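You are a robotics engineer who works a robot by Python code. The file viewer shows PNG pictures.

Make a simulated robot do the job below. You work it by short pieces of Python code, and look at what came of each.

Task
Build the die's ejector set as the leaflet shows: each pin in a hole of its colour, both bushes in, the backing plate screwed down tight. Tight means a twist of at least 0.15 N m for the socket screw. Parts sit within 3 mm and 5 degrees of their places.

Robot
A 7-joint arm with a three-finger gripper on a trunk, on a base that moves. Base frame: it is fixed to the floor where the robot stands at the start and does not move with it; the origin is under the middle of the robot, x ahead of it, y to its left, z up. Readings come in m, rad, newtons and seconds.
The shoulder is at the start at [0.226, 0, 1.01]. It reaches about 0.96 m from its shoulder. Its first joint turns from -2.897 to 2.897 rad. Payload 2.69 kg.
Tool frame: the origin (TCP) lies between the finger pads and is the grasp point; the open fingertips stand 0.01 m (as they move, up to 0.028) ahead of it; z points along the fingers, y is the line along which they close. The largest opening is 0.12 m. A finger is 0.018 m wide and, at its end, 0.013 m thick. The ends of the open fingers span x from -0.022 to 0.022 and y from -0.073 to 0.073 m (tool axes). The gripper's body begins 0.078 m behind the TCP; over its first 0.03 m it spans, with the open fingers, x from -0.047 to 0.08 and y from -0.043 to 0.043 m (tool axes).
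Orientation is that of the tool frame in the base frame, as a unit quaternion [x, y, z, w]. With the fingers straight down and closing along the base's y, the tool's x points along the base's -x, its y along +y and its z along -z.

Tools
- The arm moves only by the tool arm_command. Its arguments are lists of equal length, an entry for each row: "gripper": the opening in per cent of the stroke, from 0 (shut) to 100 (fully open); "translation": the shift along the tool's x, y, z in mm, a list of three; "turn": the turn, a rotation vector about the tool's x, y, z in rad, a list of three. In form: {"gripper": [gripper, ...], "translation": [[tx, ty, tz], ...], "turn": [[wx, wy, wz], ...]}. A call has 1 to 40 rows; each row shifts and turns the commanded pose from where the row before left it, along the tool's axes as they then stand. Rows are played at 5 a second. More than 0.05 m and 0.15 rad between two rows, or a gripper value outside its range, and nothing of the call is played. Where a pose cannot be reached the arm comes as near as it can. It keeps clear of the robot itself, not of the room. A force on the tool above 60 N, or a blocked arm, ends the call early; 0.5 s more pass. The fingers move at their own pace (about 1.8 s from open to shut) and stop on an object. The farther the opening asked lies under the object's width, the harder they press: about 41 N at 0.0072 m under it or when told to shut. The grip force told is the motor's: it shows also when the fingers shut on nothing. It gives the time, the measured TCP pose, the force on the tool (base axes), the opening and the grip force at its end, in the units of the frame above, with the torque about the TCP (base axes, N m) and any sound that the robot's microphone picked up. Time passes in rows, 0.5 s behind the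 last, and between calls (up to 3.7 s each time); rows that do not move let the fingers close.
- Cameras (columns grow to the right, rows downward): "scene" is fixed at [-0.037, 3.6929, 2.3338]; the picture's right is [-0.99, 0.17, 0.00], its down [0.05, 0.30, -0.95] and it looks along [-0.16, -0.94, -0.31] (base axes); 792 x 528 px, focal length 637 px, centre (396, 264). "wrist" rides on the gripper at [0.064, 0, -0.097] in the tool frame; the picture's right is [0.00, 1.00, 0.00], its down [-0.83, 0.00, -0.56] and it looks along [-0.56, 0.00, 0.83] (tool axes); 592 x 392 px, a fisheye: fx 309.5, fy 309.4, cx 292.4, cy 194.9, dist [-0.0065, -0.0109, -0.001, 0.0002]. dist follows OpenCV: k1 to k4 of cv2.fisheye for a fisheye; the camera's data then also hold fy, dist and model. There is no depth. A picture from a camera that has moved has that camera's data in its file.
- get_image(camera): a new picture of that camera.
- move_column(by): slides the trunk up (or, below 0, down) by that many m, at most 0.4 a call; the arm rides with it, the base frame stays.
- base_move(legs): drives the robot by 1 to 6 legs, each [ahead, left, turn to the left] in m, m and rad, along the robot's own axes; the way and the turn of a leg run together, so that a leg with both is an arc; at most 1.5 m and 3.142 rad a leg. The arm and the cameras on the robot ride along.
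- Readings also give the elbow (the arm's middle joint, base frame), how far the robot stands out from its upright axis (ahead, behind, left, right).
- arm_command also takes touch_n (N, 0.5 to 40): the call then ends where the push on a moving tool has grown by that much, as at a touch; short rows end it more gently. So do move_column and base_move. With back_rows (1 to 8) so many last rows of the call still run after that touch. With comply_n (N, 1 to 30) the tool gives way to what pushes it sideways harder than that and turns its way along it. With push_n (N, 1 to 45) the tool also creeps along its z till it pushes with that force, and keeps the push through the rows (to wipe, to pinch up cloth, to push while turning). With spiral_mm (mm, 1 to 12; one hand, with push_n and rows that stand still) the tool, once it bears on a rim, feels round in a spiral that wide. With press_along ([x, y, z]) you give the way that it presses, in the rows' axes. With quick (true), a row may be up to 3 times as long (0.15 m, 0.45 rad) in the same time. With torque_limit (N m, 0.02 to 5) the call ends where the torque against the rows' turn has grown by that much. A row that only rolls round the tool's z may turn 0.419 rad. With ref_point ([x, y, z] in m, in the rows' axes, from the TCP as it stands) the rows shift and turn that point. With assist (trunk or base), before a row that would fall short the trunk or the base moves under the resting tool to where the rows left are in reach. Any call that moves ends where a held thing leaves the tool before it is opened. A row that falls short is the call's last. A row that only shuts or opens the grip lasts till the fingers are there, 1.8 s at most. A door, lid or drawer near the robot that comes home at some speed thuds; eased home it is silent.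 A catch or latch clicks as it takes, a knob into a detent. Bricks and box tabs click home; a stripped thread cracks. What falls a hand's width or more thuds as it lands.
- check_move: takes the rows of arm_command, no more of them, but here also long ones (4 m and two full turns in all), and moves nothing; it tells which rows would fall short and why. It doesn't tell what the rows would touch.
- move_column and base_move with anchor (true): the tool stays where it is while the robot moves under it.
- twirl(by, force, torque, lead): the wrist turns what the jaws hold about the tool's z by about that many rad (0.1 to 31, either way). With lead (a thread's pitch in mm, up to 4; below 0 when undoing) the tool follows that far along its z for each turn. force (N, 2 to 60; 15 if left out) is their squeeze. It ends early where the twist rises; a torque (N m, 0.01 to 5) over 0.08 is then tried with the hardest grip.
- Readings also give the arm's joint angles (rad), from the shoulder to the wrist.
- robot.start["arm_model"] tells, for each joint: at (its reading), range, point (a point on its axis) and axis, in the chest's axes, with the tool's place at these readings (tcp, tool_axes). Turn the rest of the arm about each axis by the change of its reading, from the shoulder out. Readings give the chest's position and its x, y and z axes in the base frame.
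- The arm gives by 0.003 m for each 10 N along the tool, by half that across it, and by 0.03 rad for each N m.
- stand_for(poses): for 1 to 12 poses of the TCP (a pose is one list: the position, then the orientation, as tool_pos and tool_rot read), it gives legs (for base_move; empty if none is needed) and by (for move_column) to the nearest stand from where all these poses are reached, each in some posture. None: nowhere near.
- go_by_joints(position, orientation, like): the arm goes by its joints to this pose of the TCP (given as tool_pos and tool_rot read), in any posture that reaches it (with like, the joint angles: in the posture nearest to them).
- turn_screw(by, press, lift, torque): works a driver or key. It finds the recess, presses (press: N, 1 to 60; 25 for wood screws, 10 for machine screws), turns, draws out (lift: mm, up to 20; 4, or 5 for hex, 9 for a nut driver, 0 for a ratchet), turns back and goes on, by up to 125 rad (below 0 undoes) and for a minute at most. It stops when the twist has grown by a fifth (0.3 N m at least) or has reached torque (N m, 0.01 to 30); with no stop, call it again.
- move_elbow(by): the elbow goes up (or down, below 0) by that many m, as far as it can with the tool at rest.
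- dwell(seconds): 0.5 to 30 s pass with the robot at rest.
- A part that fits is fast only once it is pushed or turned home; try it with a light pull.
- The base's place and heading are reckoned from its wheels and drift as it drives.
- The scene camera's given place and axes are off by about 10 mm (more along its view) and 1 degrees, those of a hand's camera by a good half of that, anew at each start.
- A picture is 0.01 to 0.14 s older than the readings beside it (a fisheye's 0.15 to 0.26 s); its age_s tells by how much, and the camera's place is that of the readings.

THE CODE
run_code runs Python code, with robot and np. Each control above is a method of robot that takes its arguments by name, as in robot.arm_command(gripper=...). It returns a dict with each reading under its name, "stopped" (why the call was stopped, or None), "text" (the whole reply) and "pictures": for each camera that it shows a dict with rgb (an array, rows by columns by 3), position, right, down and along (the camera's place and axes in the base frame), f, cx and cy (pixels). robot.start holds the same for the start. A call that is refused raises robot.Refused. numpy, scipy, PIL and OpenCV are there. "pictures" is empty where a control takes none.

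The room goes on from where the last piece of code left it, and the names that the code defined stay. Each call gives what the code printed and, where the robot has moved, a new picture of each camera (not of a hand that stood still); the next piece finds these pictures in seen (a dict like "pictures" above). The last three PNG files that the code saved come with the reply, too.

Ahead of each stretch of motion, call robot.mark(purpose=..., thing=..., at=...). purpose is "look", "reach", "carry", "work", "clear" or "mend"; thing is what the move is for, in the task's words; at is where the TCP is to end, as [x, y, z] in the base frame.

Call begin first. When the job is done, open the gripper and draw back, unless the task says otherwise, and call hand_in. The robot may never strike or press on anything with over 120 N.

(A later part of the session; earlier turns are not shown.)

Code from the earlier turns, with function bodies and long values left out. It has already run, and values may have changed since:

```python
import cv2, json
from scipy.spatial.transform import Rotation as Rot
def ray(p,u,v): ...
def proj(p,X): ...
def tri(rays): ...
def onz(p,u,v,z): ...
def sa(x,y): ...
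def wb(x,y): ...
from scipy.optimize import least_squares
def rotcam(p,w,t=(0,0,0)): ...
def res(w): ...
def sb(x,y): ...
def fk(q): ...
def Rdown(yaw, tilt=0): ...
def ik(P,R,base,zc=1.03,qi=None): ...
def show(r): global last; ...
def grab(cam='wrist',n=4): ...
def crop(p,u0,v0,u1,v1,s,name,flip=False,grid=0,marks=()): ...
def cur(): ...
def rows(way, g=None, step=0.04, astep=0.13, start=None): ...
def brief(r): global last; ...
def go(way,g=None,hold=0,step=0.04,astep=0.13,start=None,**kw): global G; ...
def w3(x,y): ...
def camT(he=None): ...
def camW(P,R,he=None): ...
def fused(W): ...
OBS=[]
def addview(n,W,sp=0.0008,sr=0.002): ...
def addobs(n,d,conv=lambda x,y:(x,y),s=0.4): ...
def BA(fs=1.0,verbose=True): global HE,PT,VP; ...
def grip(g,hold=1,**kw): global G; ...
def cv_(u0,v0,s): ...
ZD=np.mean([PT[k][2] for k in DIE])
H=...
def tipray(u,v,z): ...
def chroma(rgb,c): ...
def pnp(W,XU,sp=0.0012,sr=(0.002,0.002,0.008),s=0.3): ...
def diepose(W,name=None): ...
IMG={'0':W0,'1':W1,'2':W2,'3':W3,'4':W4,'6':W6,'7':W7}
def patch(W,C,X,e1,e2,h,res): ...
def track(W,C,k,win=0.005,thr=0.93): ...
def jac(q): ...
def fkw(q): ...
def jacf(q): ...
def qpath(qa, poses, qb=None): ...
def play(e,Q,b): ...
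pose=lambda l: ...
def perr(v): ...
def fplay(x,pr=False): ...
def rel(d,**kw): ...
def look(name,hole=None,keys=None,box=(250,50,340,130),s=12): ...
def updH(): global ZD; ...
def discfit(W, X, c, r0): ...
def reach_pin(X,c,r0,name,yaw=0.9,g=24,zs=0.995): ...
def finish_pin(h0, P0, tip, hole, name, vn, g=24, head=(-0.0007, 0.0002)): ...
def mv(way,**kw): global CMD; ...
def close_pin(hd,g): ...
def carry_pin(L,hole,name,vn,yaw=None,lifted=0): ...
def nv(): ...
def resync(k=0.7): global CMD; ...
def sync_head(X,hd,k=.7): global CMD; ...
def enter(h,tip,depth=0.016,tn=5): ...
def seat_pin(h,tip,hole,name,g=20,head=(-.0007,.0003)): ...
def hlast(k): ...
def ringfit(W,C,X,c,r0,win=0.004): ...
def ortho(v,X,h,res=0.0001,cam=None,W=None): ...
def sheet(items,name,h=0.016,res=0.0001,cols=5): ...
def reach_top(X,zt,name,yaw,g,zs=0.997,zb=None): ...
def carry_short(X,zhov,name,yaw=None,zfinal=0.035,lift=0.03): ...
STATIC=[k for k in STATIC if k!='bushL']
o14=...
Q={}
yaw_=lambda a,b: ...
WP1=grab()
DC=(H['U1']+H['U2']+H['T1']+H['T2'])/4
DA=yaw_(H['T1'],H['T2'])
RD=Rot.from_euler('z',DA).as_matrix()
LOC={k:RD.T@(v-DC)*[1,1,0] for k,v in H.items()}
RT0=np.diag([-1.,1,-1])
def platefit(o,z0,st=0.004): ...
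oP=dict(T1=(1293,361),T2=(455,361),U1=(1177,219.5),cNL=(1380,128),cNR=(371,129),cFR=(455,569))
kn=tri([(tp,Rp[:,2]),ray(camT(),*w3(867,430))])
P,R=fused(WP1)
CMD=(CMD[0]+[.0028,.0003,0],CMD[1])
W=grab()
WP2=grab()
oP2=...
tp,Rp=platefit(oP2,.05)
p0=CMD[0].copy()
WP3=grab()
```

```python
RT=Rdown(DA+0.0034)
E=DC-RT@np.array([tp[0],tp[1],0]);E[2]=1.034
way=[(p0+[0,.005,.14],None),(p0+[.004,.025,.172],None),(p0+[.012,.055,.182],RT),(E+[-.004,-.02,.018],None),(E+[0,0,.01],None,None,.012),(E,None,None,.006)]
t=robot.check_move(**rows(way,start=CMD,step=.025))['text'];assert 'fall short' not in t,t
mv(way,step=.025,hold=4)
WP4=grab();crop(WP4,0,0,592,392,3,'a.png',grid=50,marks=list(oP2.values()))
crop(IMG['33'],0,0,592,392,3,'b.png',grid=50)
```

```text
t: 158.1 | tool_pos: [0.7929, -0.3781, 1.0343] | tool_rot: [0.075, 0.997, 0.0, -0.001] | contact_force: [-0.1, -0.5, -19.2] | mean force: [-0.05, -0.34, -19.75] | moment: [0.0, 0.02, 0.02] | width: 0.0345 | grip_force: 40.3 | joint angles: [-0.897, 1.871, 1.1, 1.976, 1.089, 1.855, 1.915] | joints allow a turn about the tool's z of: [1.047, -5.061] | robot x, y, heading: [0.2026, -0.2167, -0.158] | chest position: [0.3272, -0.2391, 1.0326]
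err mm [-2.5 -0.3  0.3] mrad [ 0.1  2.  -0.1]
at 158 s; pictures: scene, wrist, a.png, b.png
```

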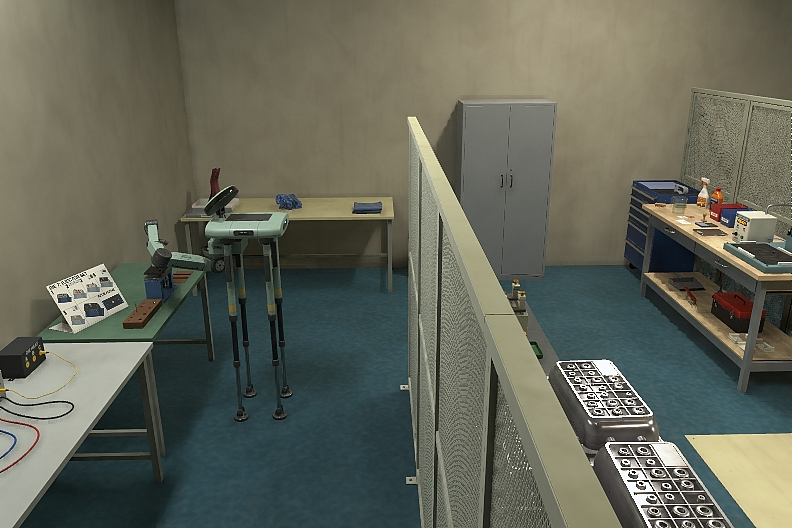

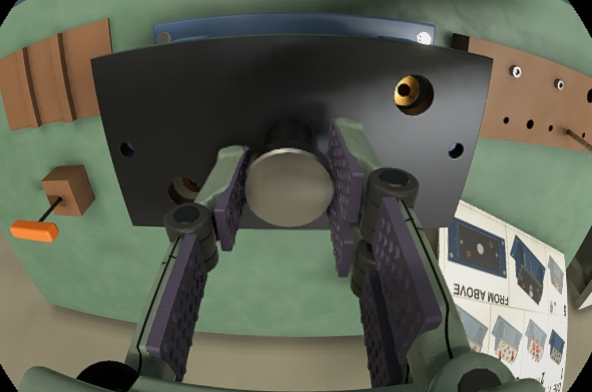

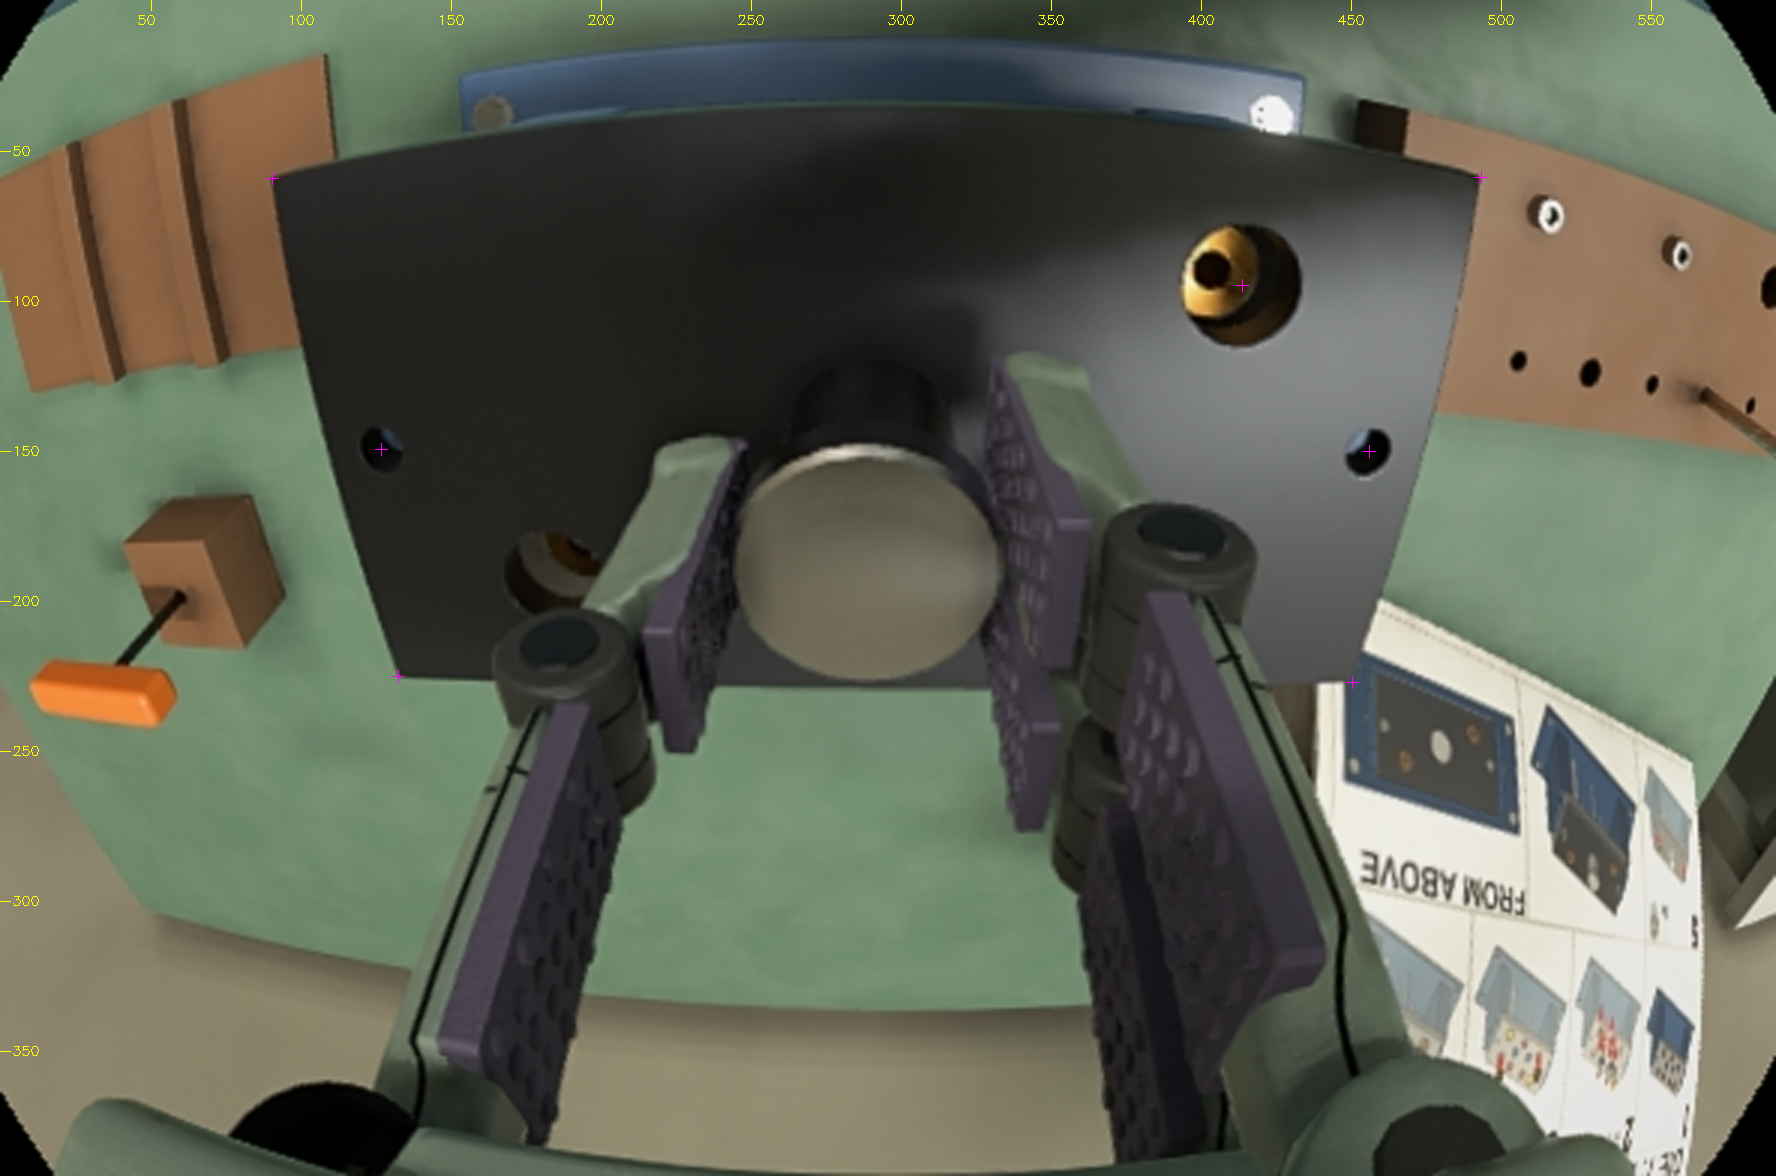

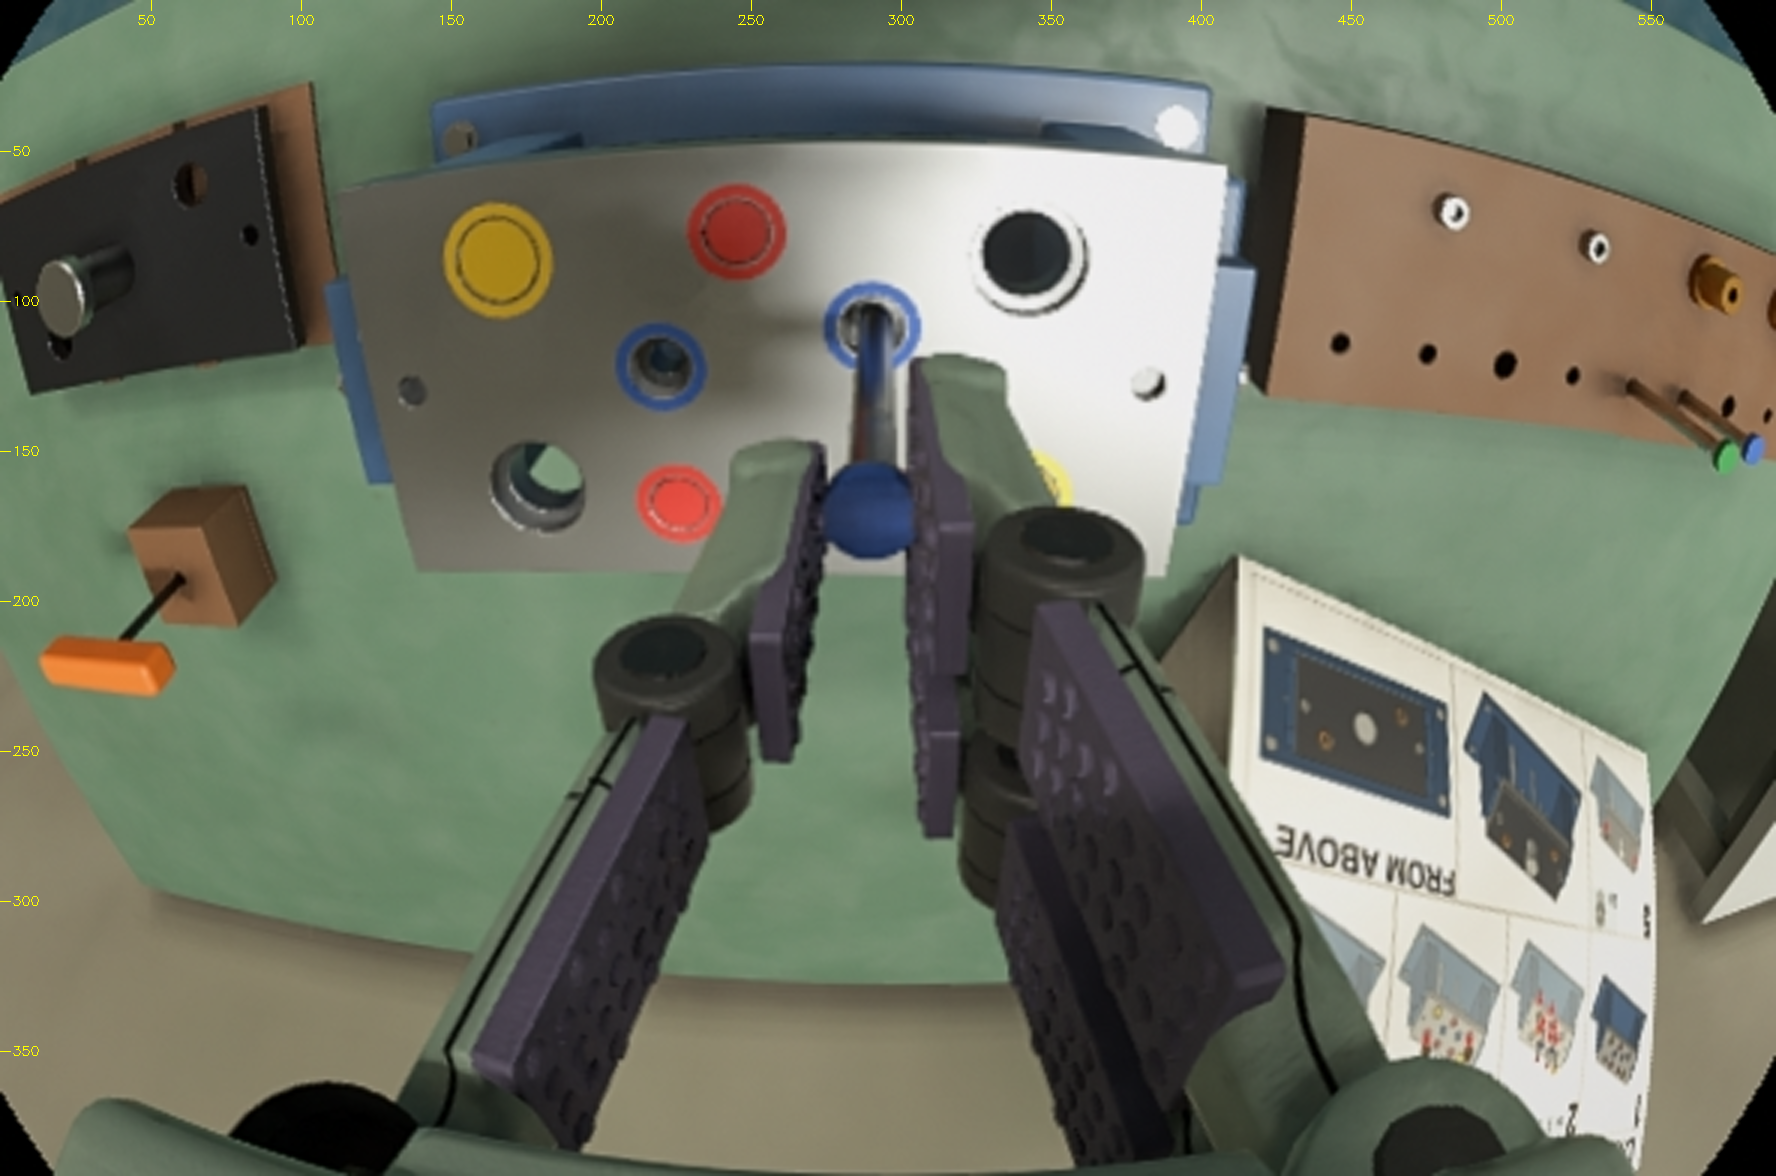

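```python
ex,ey=np.array([1.,0,0]),np.array([0,1.,0])
def trk(Wr,Cr,Xr,W,C,X,h=.009,win=.006,thr=.85):
    res=.00025;a=patch(Wr,Cr,Xr,ex,ey,h,res);b=patch(W,C,X,ex,ey,h+win,res)
    if a is None or b is None: return None
    m=cv2.matchTemplate(b,a,cv2.TM_CCOEFF_NORMED);i,j=np.unravel_index(m.argmax(),m.shape);c=(m.shape[0]-1)/2
    if m.max()<thr or min(i,j)==0 or max(i,j)==2*c: return None
    return proj(C,X+(j-c)*res*ex+(i-c)*res*ey)
C33=camW(*VP['33']);LM={}
for k,(x,y,z) in dict(b1=(1177,125,.81),b2=(461,137,.81),bc1=(1211,87,.806),bc2=(432,102,.806),rc=(1304,113,.836),h2=(1428,354,.836),h3=(1505,365,.836),h4=(1573,376,.836),pb=(309,84,.80),kb2=(202,525,.84),kb3=(236,626,.84),kb1=(130,529,.84)).items():
    X=onz(C33,*w3(x,y),z);rs=[ray(C33,*w3(x,y))]
    for v in('28','30','31','34','35','36','37','40','14','17'):
        C=camW(*VP[v]);uv=trk(IMG['33'],C33,X,IMG[v],C,X,thr=.92)
        if uv is not None: rs.append(ray(C,*uv))
    Y,e=tri(rs);print(k,Y,len(rs),max(e));LM[k]=(Y,onz(C33,*w3(x,y),Y[2]))
def lmpose(W,name=None):
    C=camW(*fused(W));XU=[]
    for k,(X,Xr) in LM.items():
        uv=trk(IMG['33'],C33,Xr,W,C,X,thr=.9)
        if uv is not None: XU.append((X,uv))
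    for k in STATIC:
        if k in('cFL','cFR'): continue
        uv=track(W,C,k)
        if uv is not None: XU.append((PT[k],uv))
    P,R=pnp(W,XU,.0012,(.003,.003,.004))
    if name: VP[name]=(P,R);IMG[name]=W
    return P,R
def plate_err(W):
    P,R=lmpose(W,nv());c=P+R@tp;Rw=R@Rp
    rv=Rot.from_matrix(Rw@RD.T).as_rotvec();cb=c-Rw[:,2]*.01
    print('plate-die mm',np.round((cb-DC)*1000,1),'rot mrad',np.round(rv*1000,1))
    m=proj(camW(P,R),[H['U1']+[0,0,.015],H['U2']+[0,0,.015]]);crop(W,385,65,445,125,12,'c.png',grid=10,marks=m);print(m)
    return cb-DC,rv
e,rv=plate_err(WP4)
u1=tipray(*oP2['U1'],(tp+Rp@LOC['U1'])[2]);print(u1,tp+Rp@LOC['U1'],tipray(*w3(1212,270),hlast(H['U1']+[0,0,.015])[2]))
sheet([(v,H['U1']+[0,0,.015],[.004,.009]) for v in['40','41','42','43','44']],'a.png')
```

```text
b1 [ 0.7644 -0.2344  0.8061] 5 0.0006
b2 [ 0.7233 -0.4483  0.9218] 1 0.0
bc1 [ 0.75   -0.2187  0.8032] 10 0.0004
bc2 [ 0.7048 -0.5149  0.8025] 9 0.0008
rc [ 0.7574 -0.1921  0.8315] 8 0.0012
h2 [ 0.8534 -0.1364  0.8353] 6 0.0002
h3 [ 0.8595 -0.0951  0.8359] 11 0.0005
h4 [ 0.8664 -0.0522  0.8348] 8 0.0003
pb [ 0.676  -0.574   0.7969] 8 0.0008
kb2 [ 0.8494 -0.6891  0.8401] 11 0.0012
kb3 [ 0.9082 -0.7016  0.8398] 11 0.0018
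kb1 [ 0.8425 -0.7498  0.8368] 6 0.0007
pnp 16 [-0.1 -0.8  0.1  0.2 -0.1  1.2] rms 0.19
plate-die mm [-2.4 -0.4 24.4] rot mrad [ 0.8 -1.3  0.8]
[[402.7133  90.0723]
 [194.8252 179.352 ]]
[0.0284 0.0614 0.051 ] [0.0281 0.0616 0.051 ] [0.026  0.0629 0.0705]
at 158 s; pictures: c.png, a.png
```

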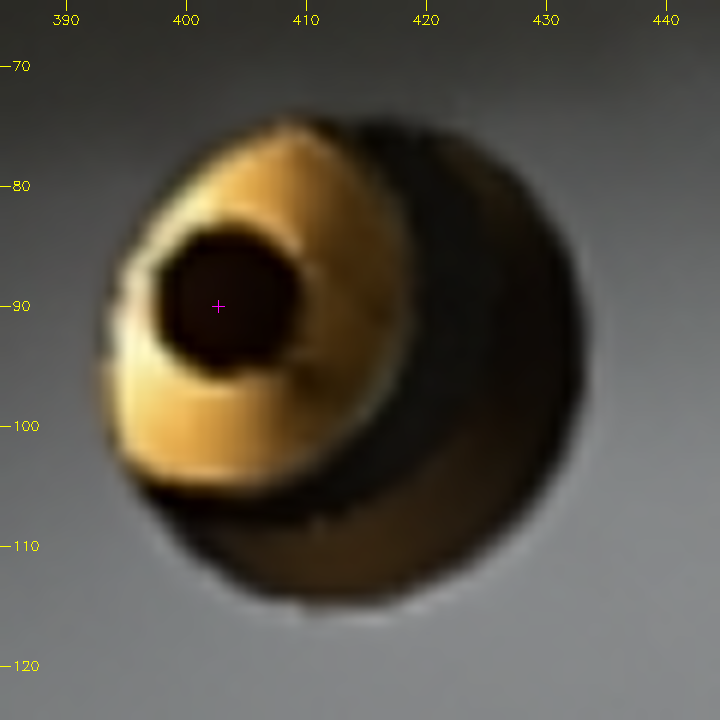

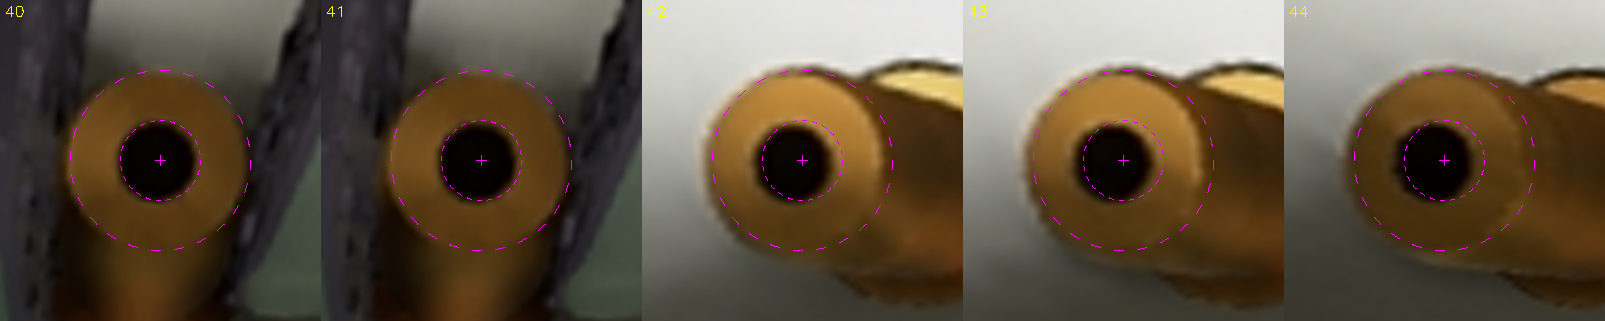

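```python
del LM['b2'],LM['kb3']
resync(.6)
mv([(CMD[0]+[.0022,.0006,-.006],None)],hold=3)
W=grab();e,rv=plate_err(W)
```

```text
t: 159.0 | tool_pos: [0.7952, -0.3774, 1.03] | tool_rot: [0.075, 0.997, -0.001, -0.001] | contact_force: [0.2, -0.4, -20.2] | mean force: [0.02, 0.24, -19.8] | moment: [-0.02, 0.01, 0.02] | width: 0.0345 | grip_force: 40.9 | joint angles: [-0.899, 1.862, 1.11, 1.981, 1.101, 1.85, 1.916] | joints allow a turn about the tool's z of: [1.047, -5.061] | robot x, y, heading: [0.2026, -0.2167, -0.158] | chest position: [0.3273, -0.2391, 1.0326]
err mm [-1.   0.1  1.8] mrad [-1.8  2.1 -0.1]
pnp 15 [-0.2 -0.4 -1.2  1.8 -0.7  0.5] rms 0.21
plate-die mm [-0.5  0.1 18.7] rot mrad [ 0.7 -1.4  0.3]
[[405.0428  89.4017]
 [190.7175 181.6212]]
at 159 s; pictures: scene, wrist, c.png
```

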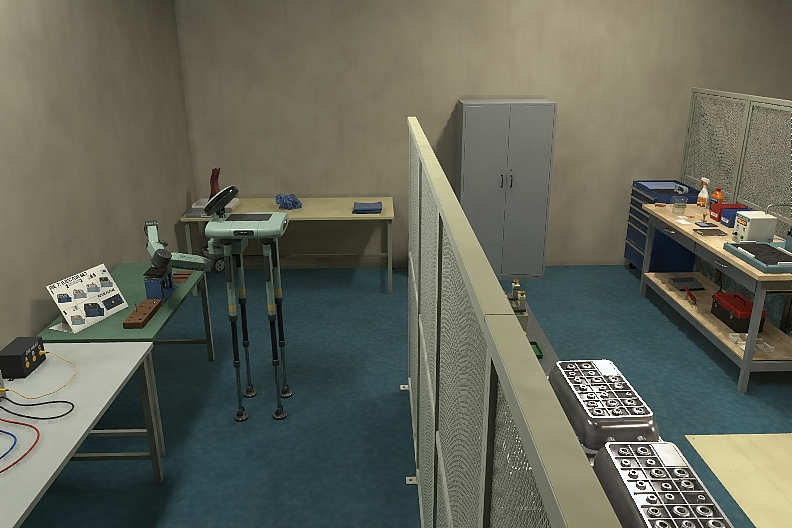

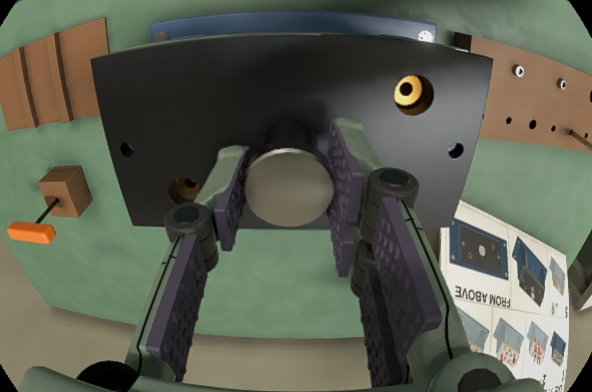

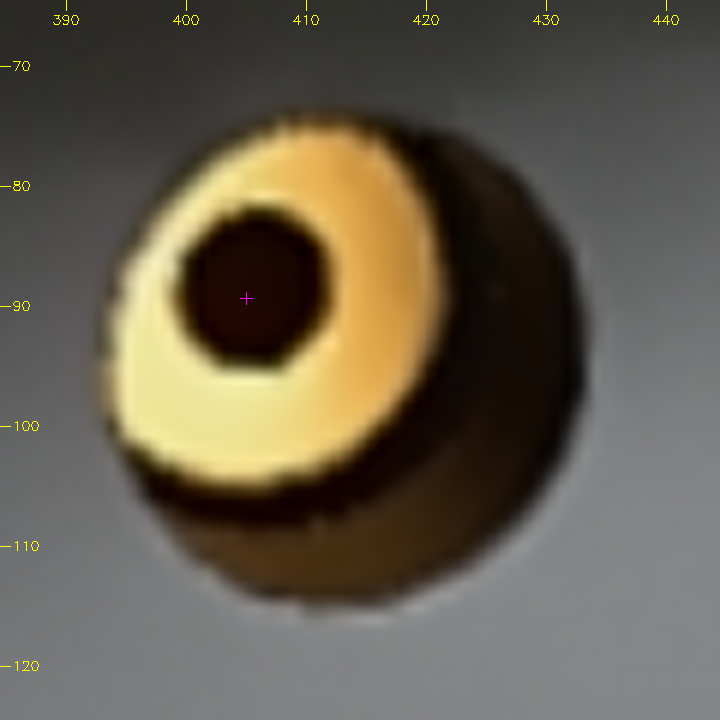

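```python
p=CMD[0]+[.0002,0,0]
r=mv([(p+[0,0,-.025],None)],step=0.003,touch_n=16)
brief(robot.dwell(seconds=0.5))
W=grab();e,rv=plate_err(W)
```

```text
t: 161.5 | tool_pos: [0.7961, -0.376, 1.0114] | tool_rot: [0.076, 0.997, 0.001, -0.001] | contact_force: [-0.4, 0.5, -17.3] | moment: [-0.15, -0.1, -0.05] | width: 0.0345 | grip_force: 40.9 | joint angles: [-0.916, 1.864, 1.152, 2.012, 1.115, 1.803, 1.925] | joints allow a turn about the tool's z of: [1.047, -5.061] | robot x, y, heading: [0.2025, -0.2167, -0.158] | chest position: [0.3271, -0.239, 1.0322] | stopped in row 9: the force on the tool changed by as much as was asked; the commanded pose now lies on the row's line, as far along as the tool got
err mm [-0.3  1.5  0. ] mrad [ 2.1  1.8 -2.1]
t: 162.0 | tool_pos: [0.7961, -0.376, 1.0114] | tool_rot: [0.076, 0.997, 0.001, -0.001] | contact_force: [0.1, 0.2, -17.5] | mean force: [0.38, -0.56, -16.95] | moment: [0.01, -0.01, -0.07] | width: 0.0345 | grip_force: 40.6 | joint angles: [-0.916, 1.864, 1.152, 2.012, 1.115, 1.803, 1.925] | robot x, y, heading: [0.2026, -0.2167, -0.158] | chest position: [0.3272, -0.2391, 1.0323]
pnp 16 [-0.5 -0.9 -0.9  0.7 -0.1  0.6] rms 0.22
plate-die mm [-0.   0.8  0.1] rot mrad [ 2.3 -2.7 -0.3]
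[[415.7967  98.0521]
 [180.4928 198.0717]]
at 162 s; pictures: scene, wrist, c.png
```

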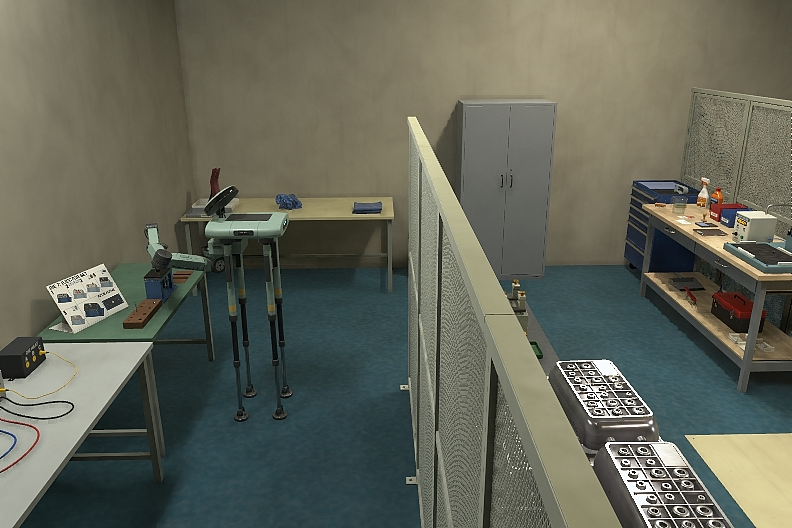

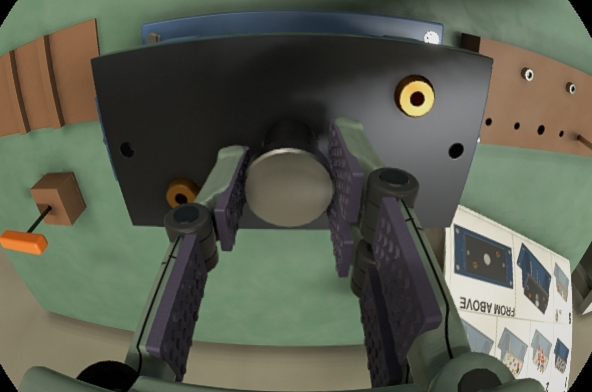

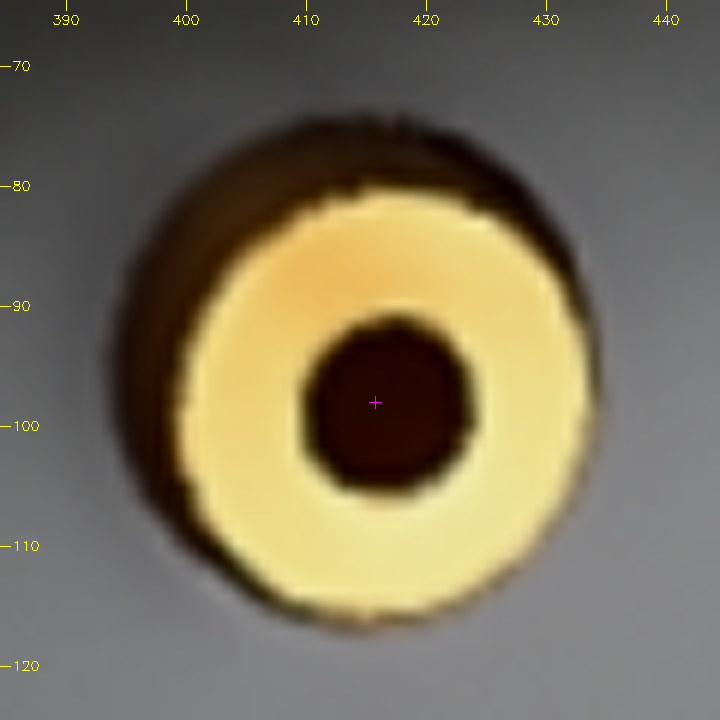

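```python
p=CMD[0].copy()
mv([(p+[0,0,-.005],None)],step=.003,hold=2)
robot.mark(purpose='clear',thing='backing plate',at=(p+[0,0,.04]).tolist())
mv([(CMD[0],None,40)],hold=1)
W=grab();P,R=lmpose(W,'plate_on');crop(W,0,0,592,260,3,'a.png',grid=50,marks=proj(camW(P,R),[H[k]+[0,0,.01] for k in('T1','T2','cFL','cFR')]))
print(P-CMD[0]);resync(.8)
ZS=0.025
X=PT['screwR'].copy();X[2]=.8435
R=Rdown(.8);Pg=X+[0,0,ZS]+R@np.array([.0005,0,0])
way=[(CMD[0]+[0,0,.04],None,None,.02),([.796,-.35,1.052],Rdown(-.05)),([.794,-.22,1.03],Rdown(.5),19),(Pg+[0,-.012,.11],Rdown(.8)),(Pg+[0,0,.07],None),(Pg+[0,0,.014],None,None,.03)]
print(robot.check_move(**rows(way,start=CMD))['text'])
```

```text
t: 162.9 | tool_pos: [0.7961, -0.376, 1.0114] | tool_rot: [0.076, 0.997, 0.001, -0.001] | contact_force: [2.4, -0.3, -3.6] | mean force: [2.68, -0.02, -3.72] | moment: [0.05, 0.02, -0.04] | width: 0.0345 | grip_force: 41.1 | joint angles: [-0.916, 1.862, 1.154, 2.011, 1.117, 1.803, 1.925] | joints allow a turn about the tool's z of: [1.047, -5.061] | robot x, y, heading: [0.2026, -0.2167, -0.158] | chest position: [0.327, -0.2393, 1.031]
err mm [-0.3  1.5  5. ] mrad [ 2.1  1.8 -2.1]
t: 165.4 | tool_pos: [0.7966, -0.3761, 1.0109] | tool_rot: [0.075, 0.997, 0.001, -0.001] | contact_force: [0.8, -0.3, -0.2] | mean force: [-0.13, -0.02, -2.63] | moment: [0.03, 0.0, 0.0] | width: 0.048 | grip_force: 0.0 | joint angles: [-0.915, 1.862, 1.155, 2.009, 1.119, 1.803, 1.927] | joints allow a turn about the tool's z of: [1.047, -5.061] | robot x, y, heading: [0.2025, -0.2167, -0.158] | chest position: [0.3267, -0.2392, 1.031]
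err mm [0.2 1.4 4.5] mrad [ 2.1  1.8 -0.1]
pnp 15 [-1.7 -0.9  0.1  0.1 -0.8  0.4] rms 0.23
[-0.0015  0.0005  0.0042]
every row is in reach
at 165 s; pictures: scene, wrist, a.png
```

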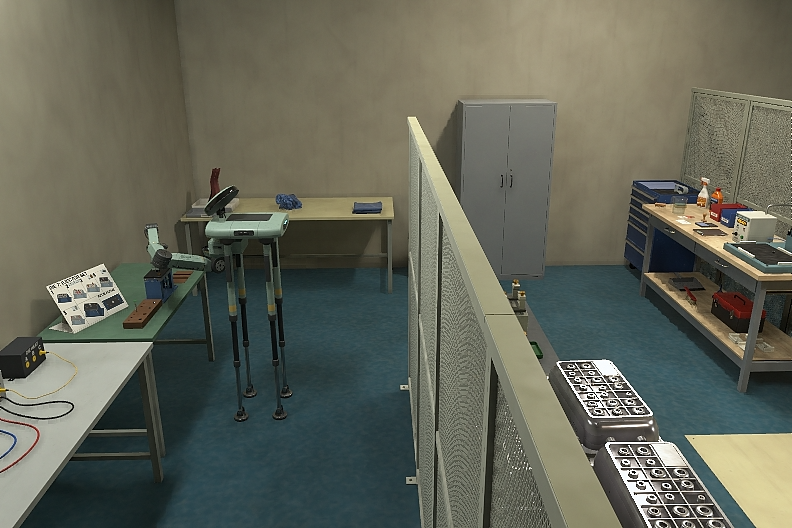

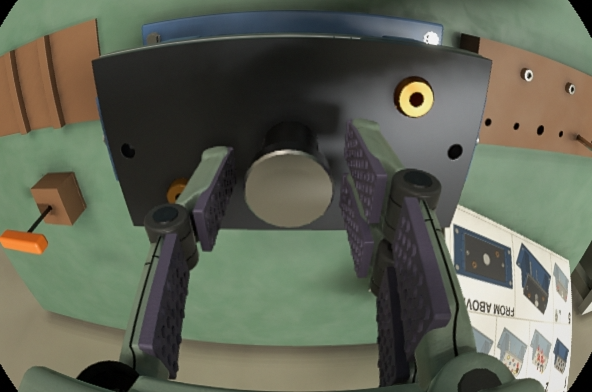

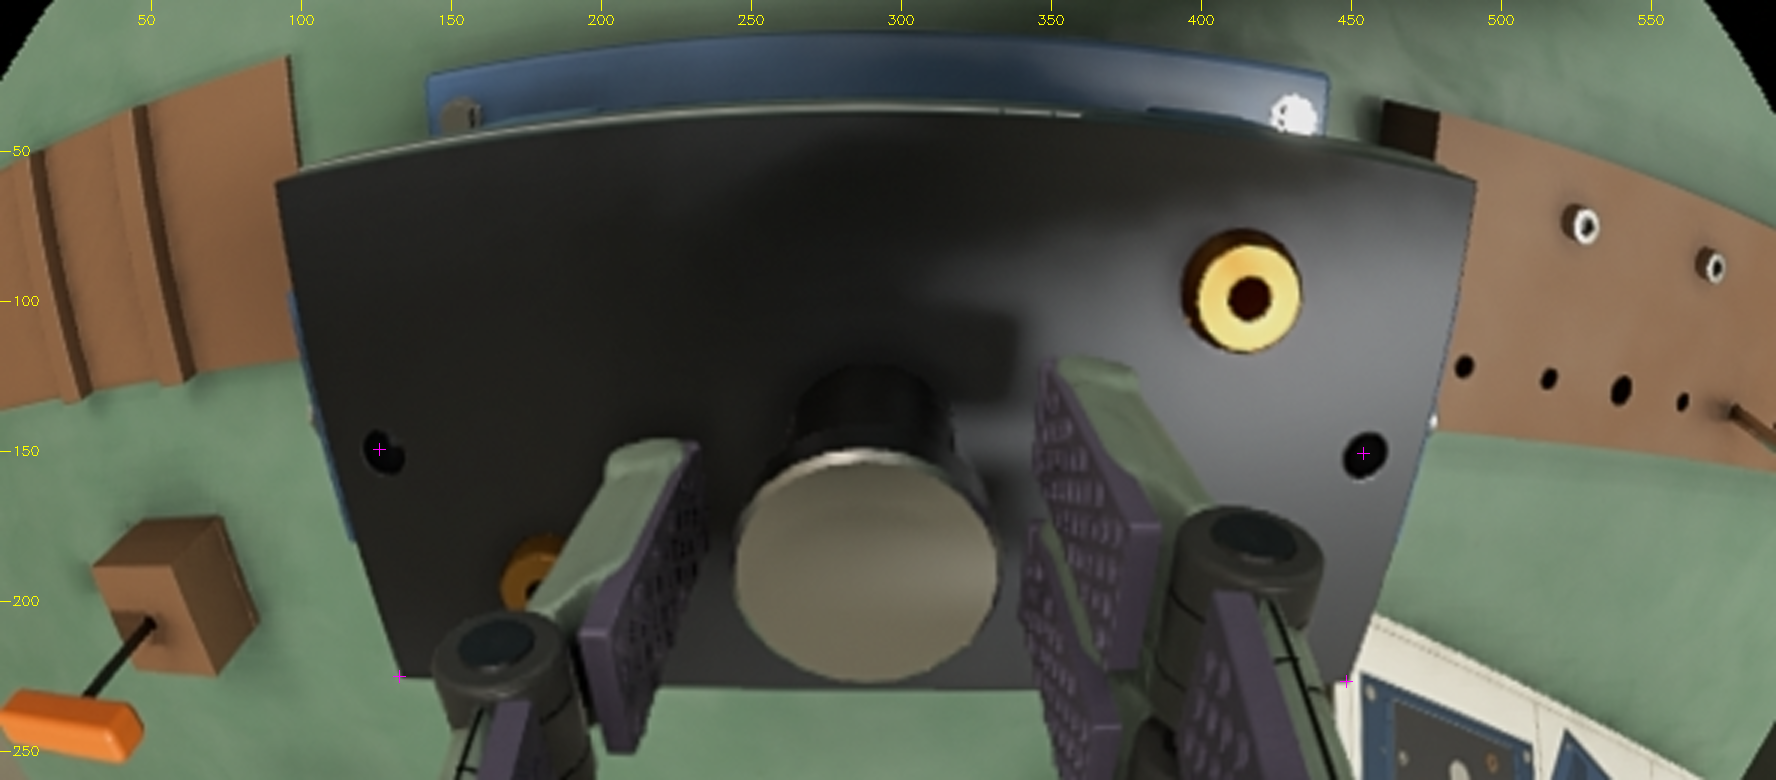

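```python
Cp=camW(*VP['plate_on']);ZP=ZD+.01
HP={'T1':onz(Cp,*w3(1365,455),ZP),'T2':onz(Cp,*w3(384,452),ZP)};print(HP,H['T1'],H['T2'])
robot.mark(purpose='reach',thing='socket screw',at=Pg.tolist())
mv(way,hold=3)
WS1=grab();C=camW(*fused(WS1));print(fused(WS1)[0])
crop(WS1,0,0,592,392,3,'a.png',grid=50,marks=proj(C,[PT['screwR'],PT['screwL'],LM['h2'][0],LM['h3'][0],LM['b1'][0],PT['rackc']]))
crop(WS1,255,120,325,190,14,'c.png',grid=10)
```

```text
{'T1': array([ 0.8107, -0.2853,  0.9588]), 'T2': array([ 0.7827, -0.4684,  0.9588])} [ 0.8103 -0.2858  0.9489] [ 0.7819 -0.4692  0.9489]
t: 169.3 | tool_pos: [0.7938, -0.1327, 0.8784] | tool_rot: [-0.388, 0.922, -0.001, -0.001] | contact_force: [-0.2, -0.7, -0.3] | mean force: [0.28, 0.15, -0.34] | moment: [-0.01, 0.01, 0.0] | width: 0.0228 | grip_force: 0.2 | joint angles: [-1.58, 1.7, 1.407, 2.176, 1.368, 1.63, 1.576] | joints allow a turn about the tool's z of: [1.396, -2.443] | robot x, y, heading: [0.2026, -0.2167, -0.158] | chest position: [0.3266, -0.2392, 1.0315]
err mm [ 1.4  0.1 -4.1] mrad [-2.6  1.1 -3.3]
[ 0.7936 -0.1323  0.877 ]
at 169 s; pictures: scene, wrist, a.png, c.png
```

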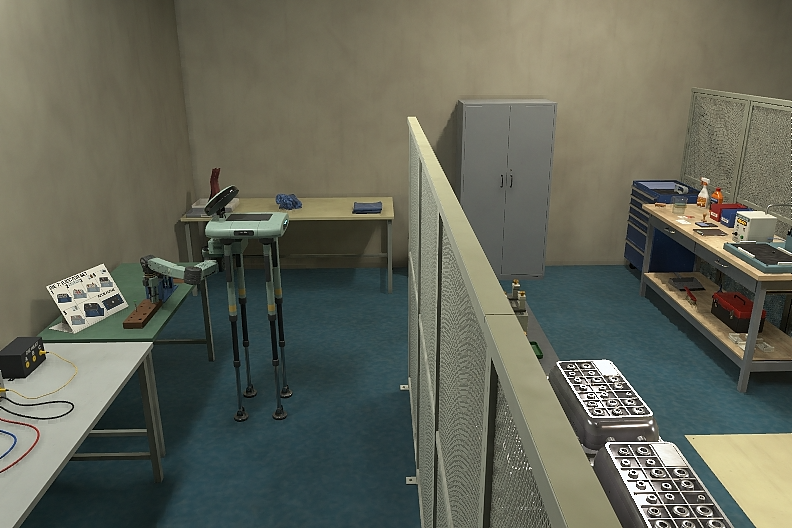

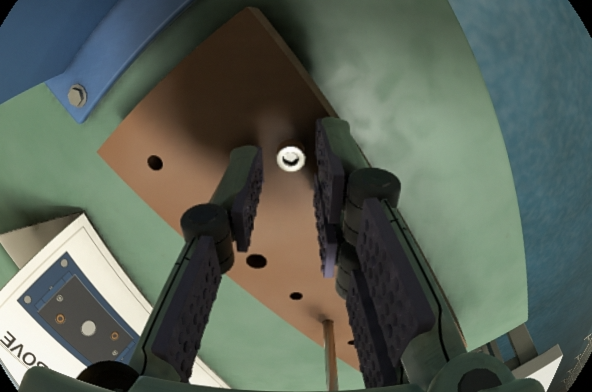

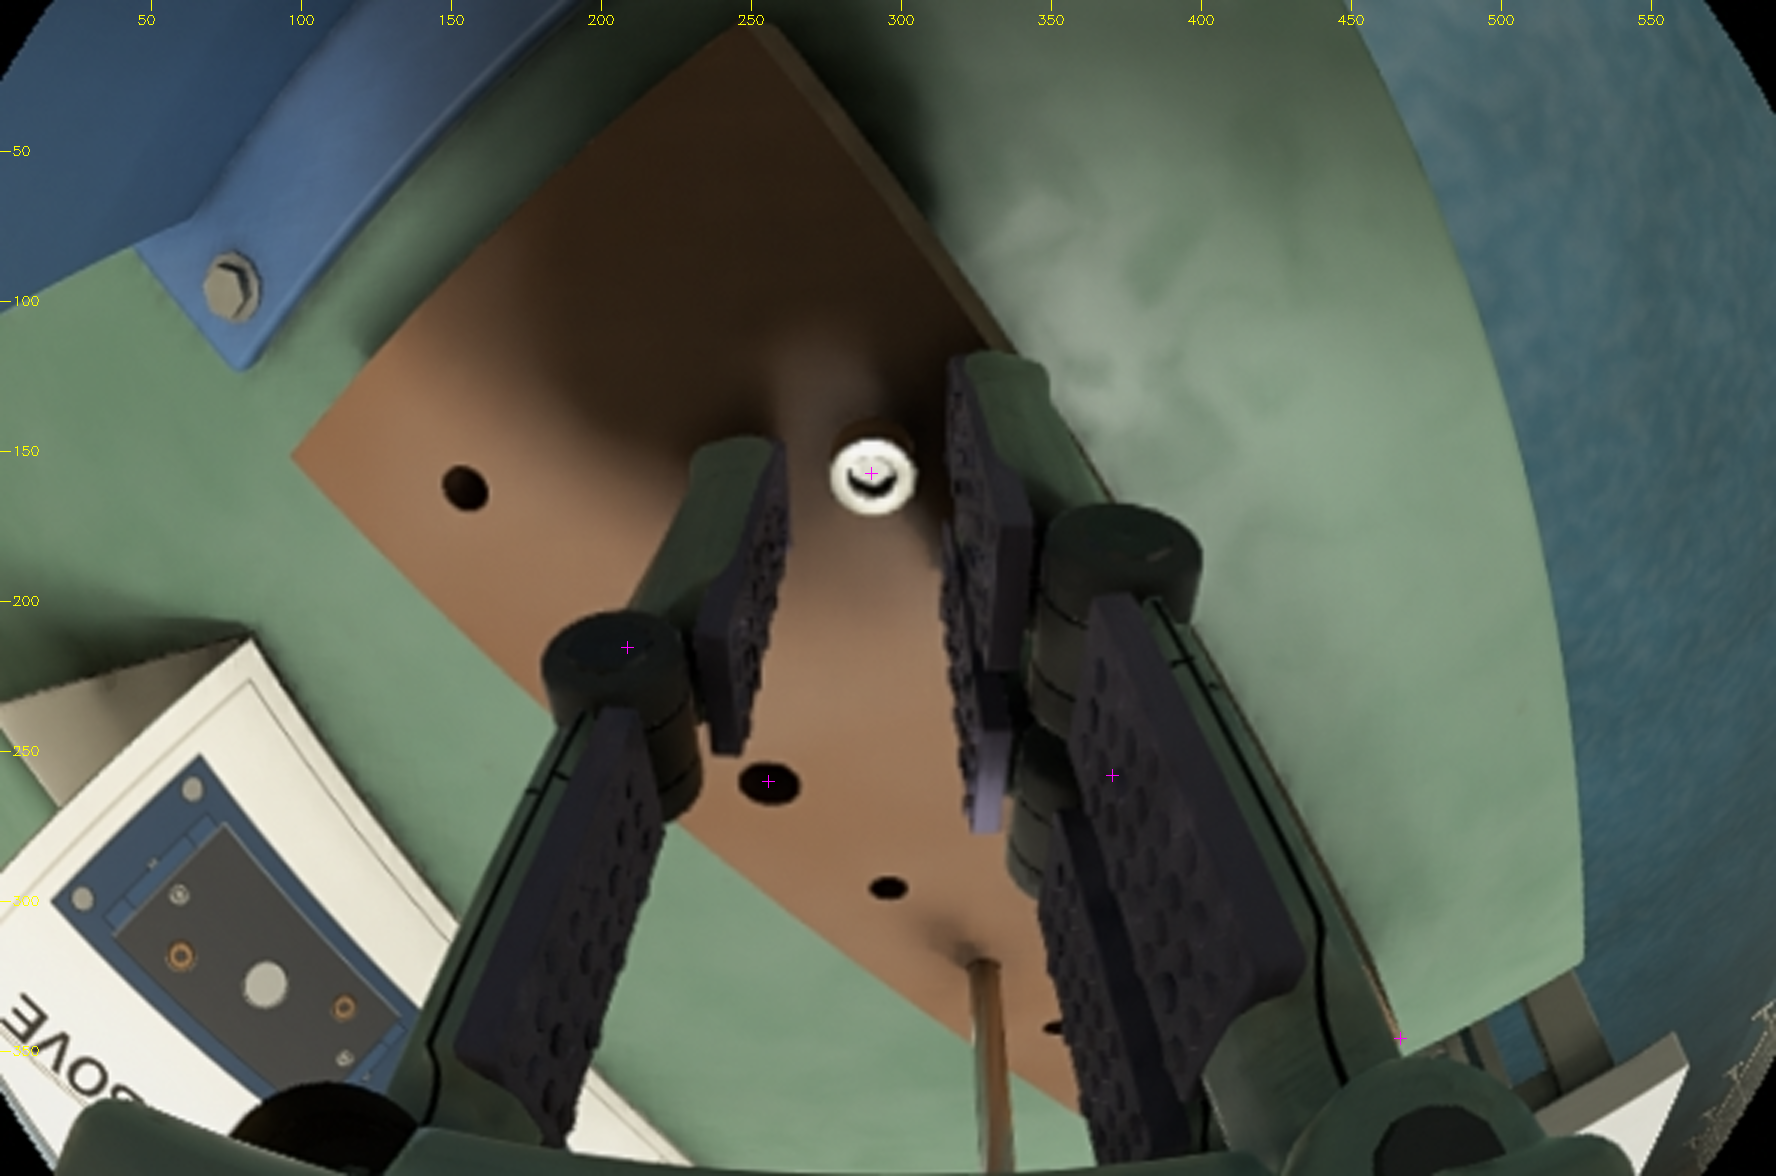

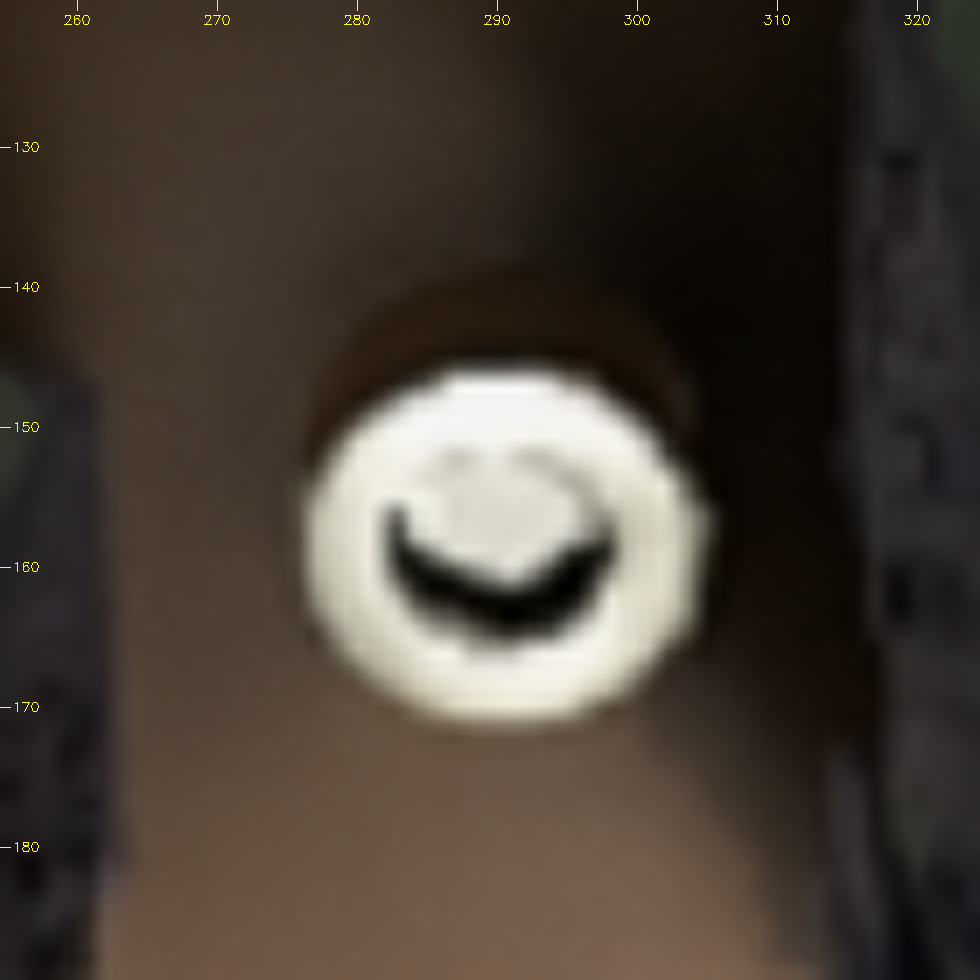

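```python
o=dict(A=(192,789),D=(83,898),knob=(265,984),r1=(344,1007),r2=(180,956),s1=(179,894),s2=(345,1058),rackc=(1402,1048),tab=(1583,958))
XU=[(PT[k],w3(*v)) for k,v in o.items()]+[(LM['h3'][0],w3(769,784)),(LM['h4'][0],w3(888,888)),(np.r_[PT['redR'][:2],.8358],w3(465,488)),(np.r_[PT['screwR'][:2],.8437],(290.4,158.8))]
P,R=pnp(WS1,XU,.0008,(.002,.002,.003),.5);print(P)
zr=P[2]-.8358;hd=tipray(290.4,158.9,zr-.008);print(zr,hd,np.linalg.norm(tipray(276,158.8,hd[2])-tipray(304.9,158.8,hd[2])))
CMD=(P*.8+CMD[0]*.2,CMD[1]);CMD[0][2]=P[2]
rel([hd[0]+.0006,hd[1]-.0004,zr-.0328],step=.005,hold=3)
W=grab();crop(W,255,130,325,200,14,'c.png',grid=10,marks=proj(camT(),[[-.0006,.0004,.0248]]));print(fused(W)[0])
```

```text
pnp 13 [-0.1 -0.  -0.8 -0.9 -1.2 -0.6] rms 0.57
[ 0.7934 -0.1323  0.8762]
0.04044194428654746 [0.0006 0.0007 0.0324] 0.01308665645553986
t: 170.4 | tool_pos: [0.7914, -0.1325, 0.8703] | tool_rot: [-0.388, 0.922, -0.001, -0.001] | contact_force: [-0.4, 0.3, 0.1] | mean force: [0.17, -0.22, 0.04] | moment: [-0.03, 0.0, -0.04] | width: 0.0228 | grip_force: 0.1 | joint angles: [-1.583, 1.691, 1.421, 2.187, 1.384, 1.62, 1.571] | joints allow a turn about the tool's z of: [1.396, -2.618] | robot x, y, heading: [0.2026, -0.2167, -0.158] | chest position: [0.3266, -0.2392, 1.0315]
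err mm [-0.8  0.6  1.7] mrad [-2.6  1.1 -3.3]
[ 0.7911 -0.1322  0.8698]
at 170 s; pictures: scene, wrist, c.png
```

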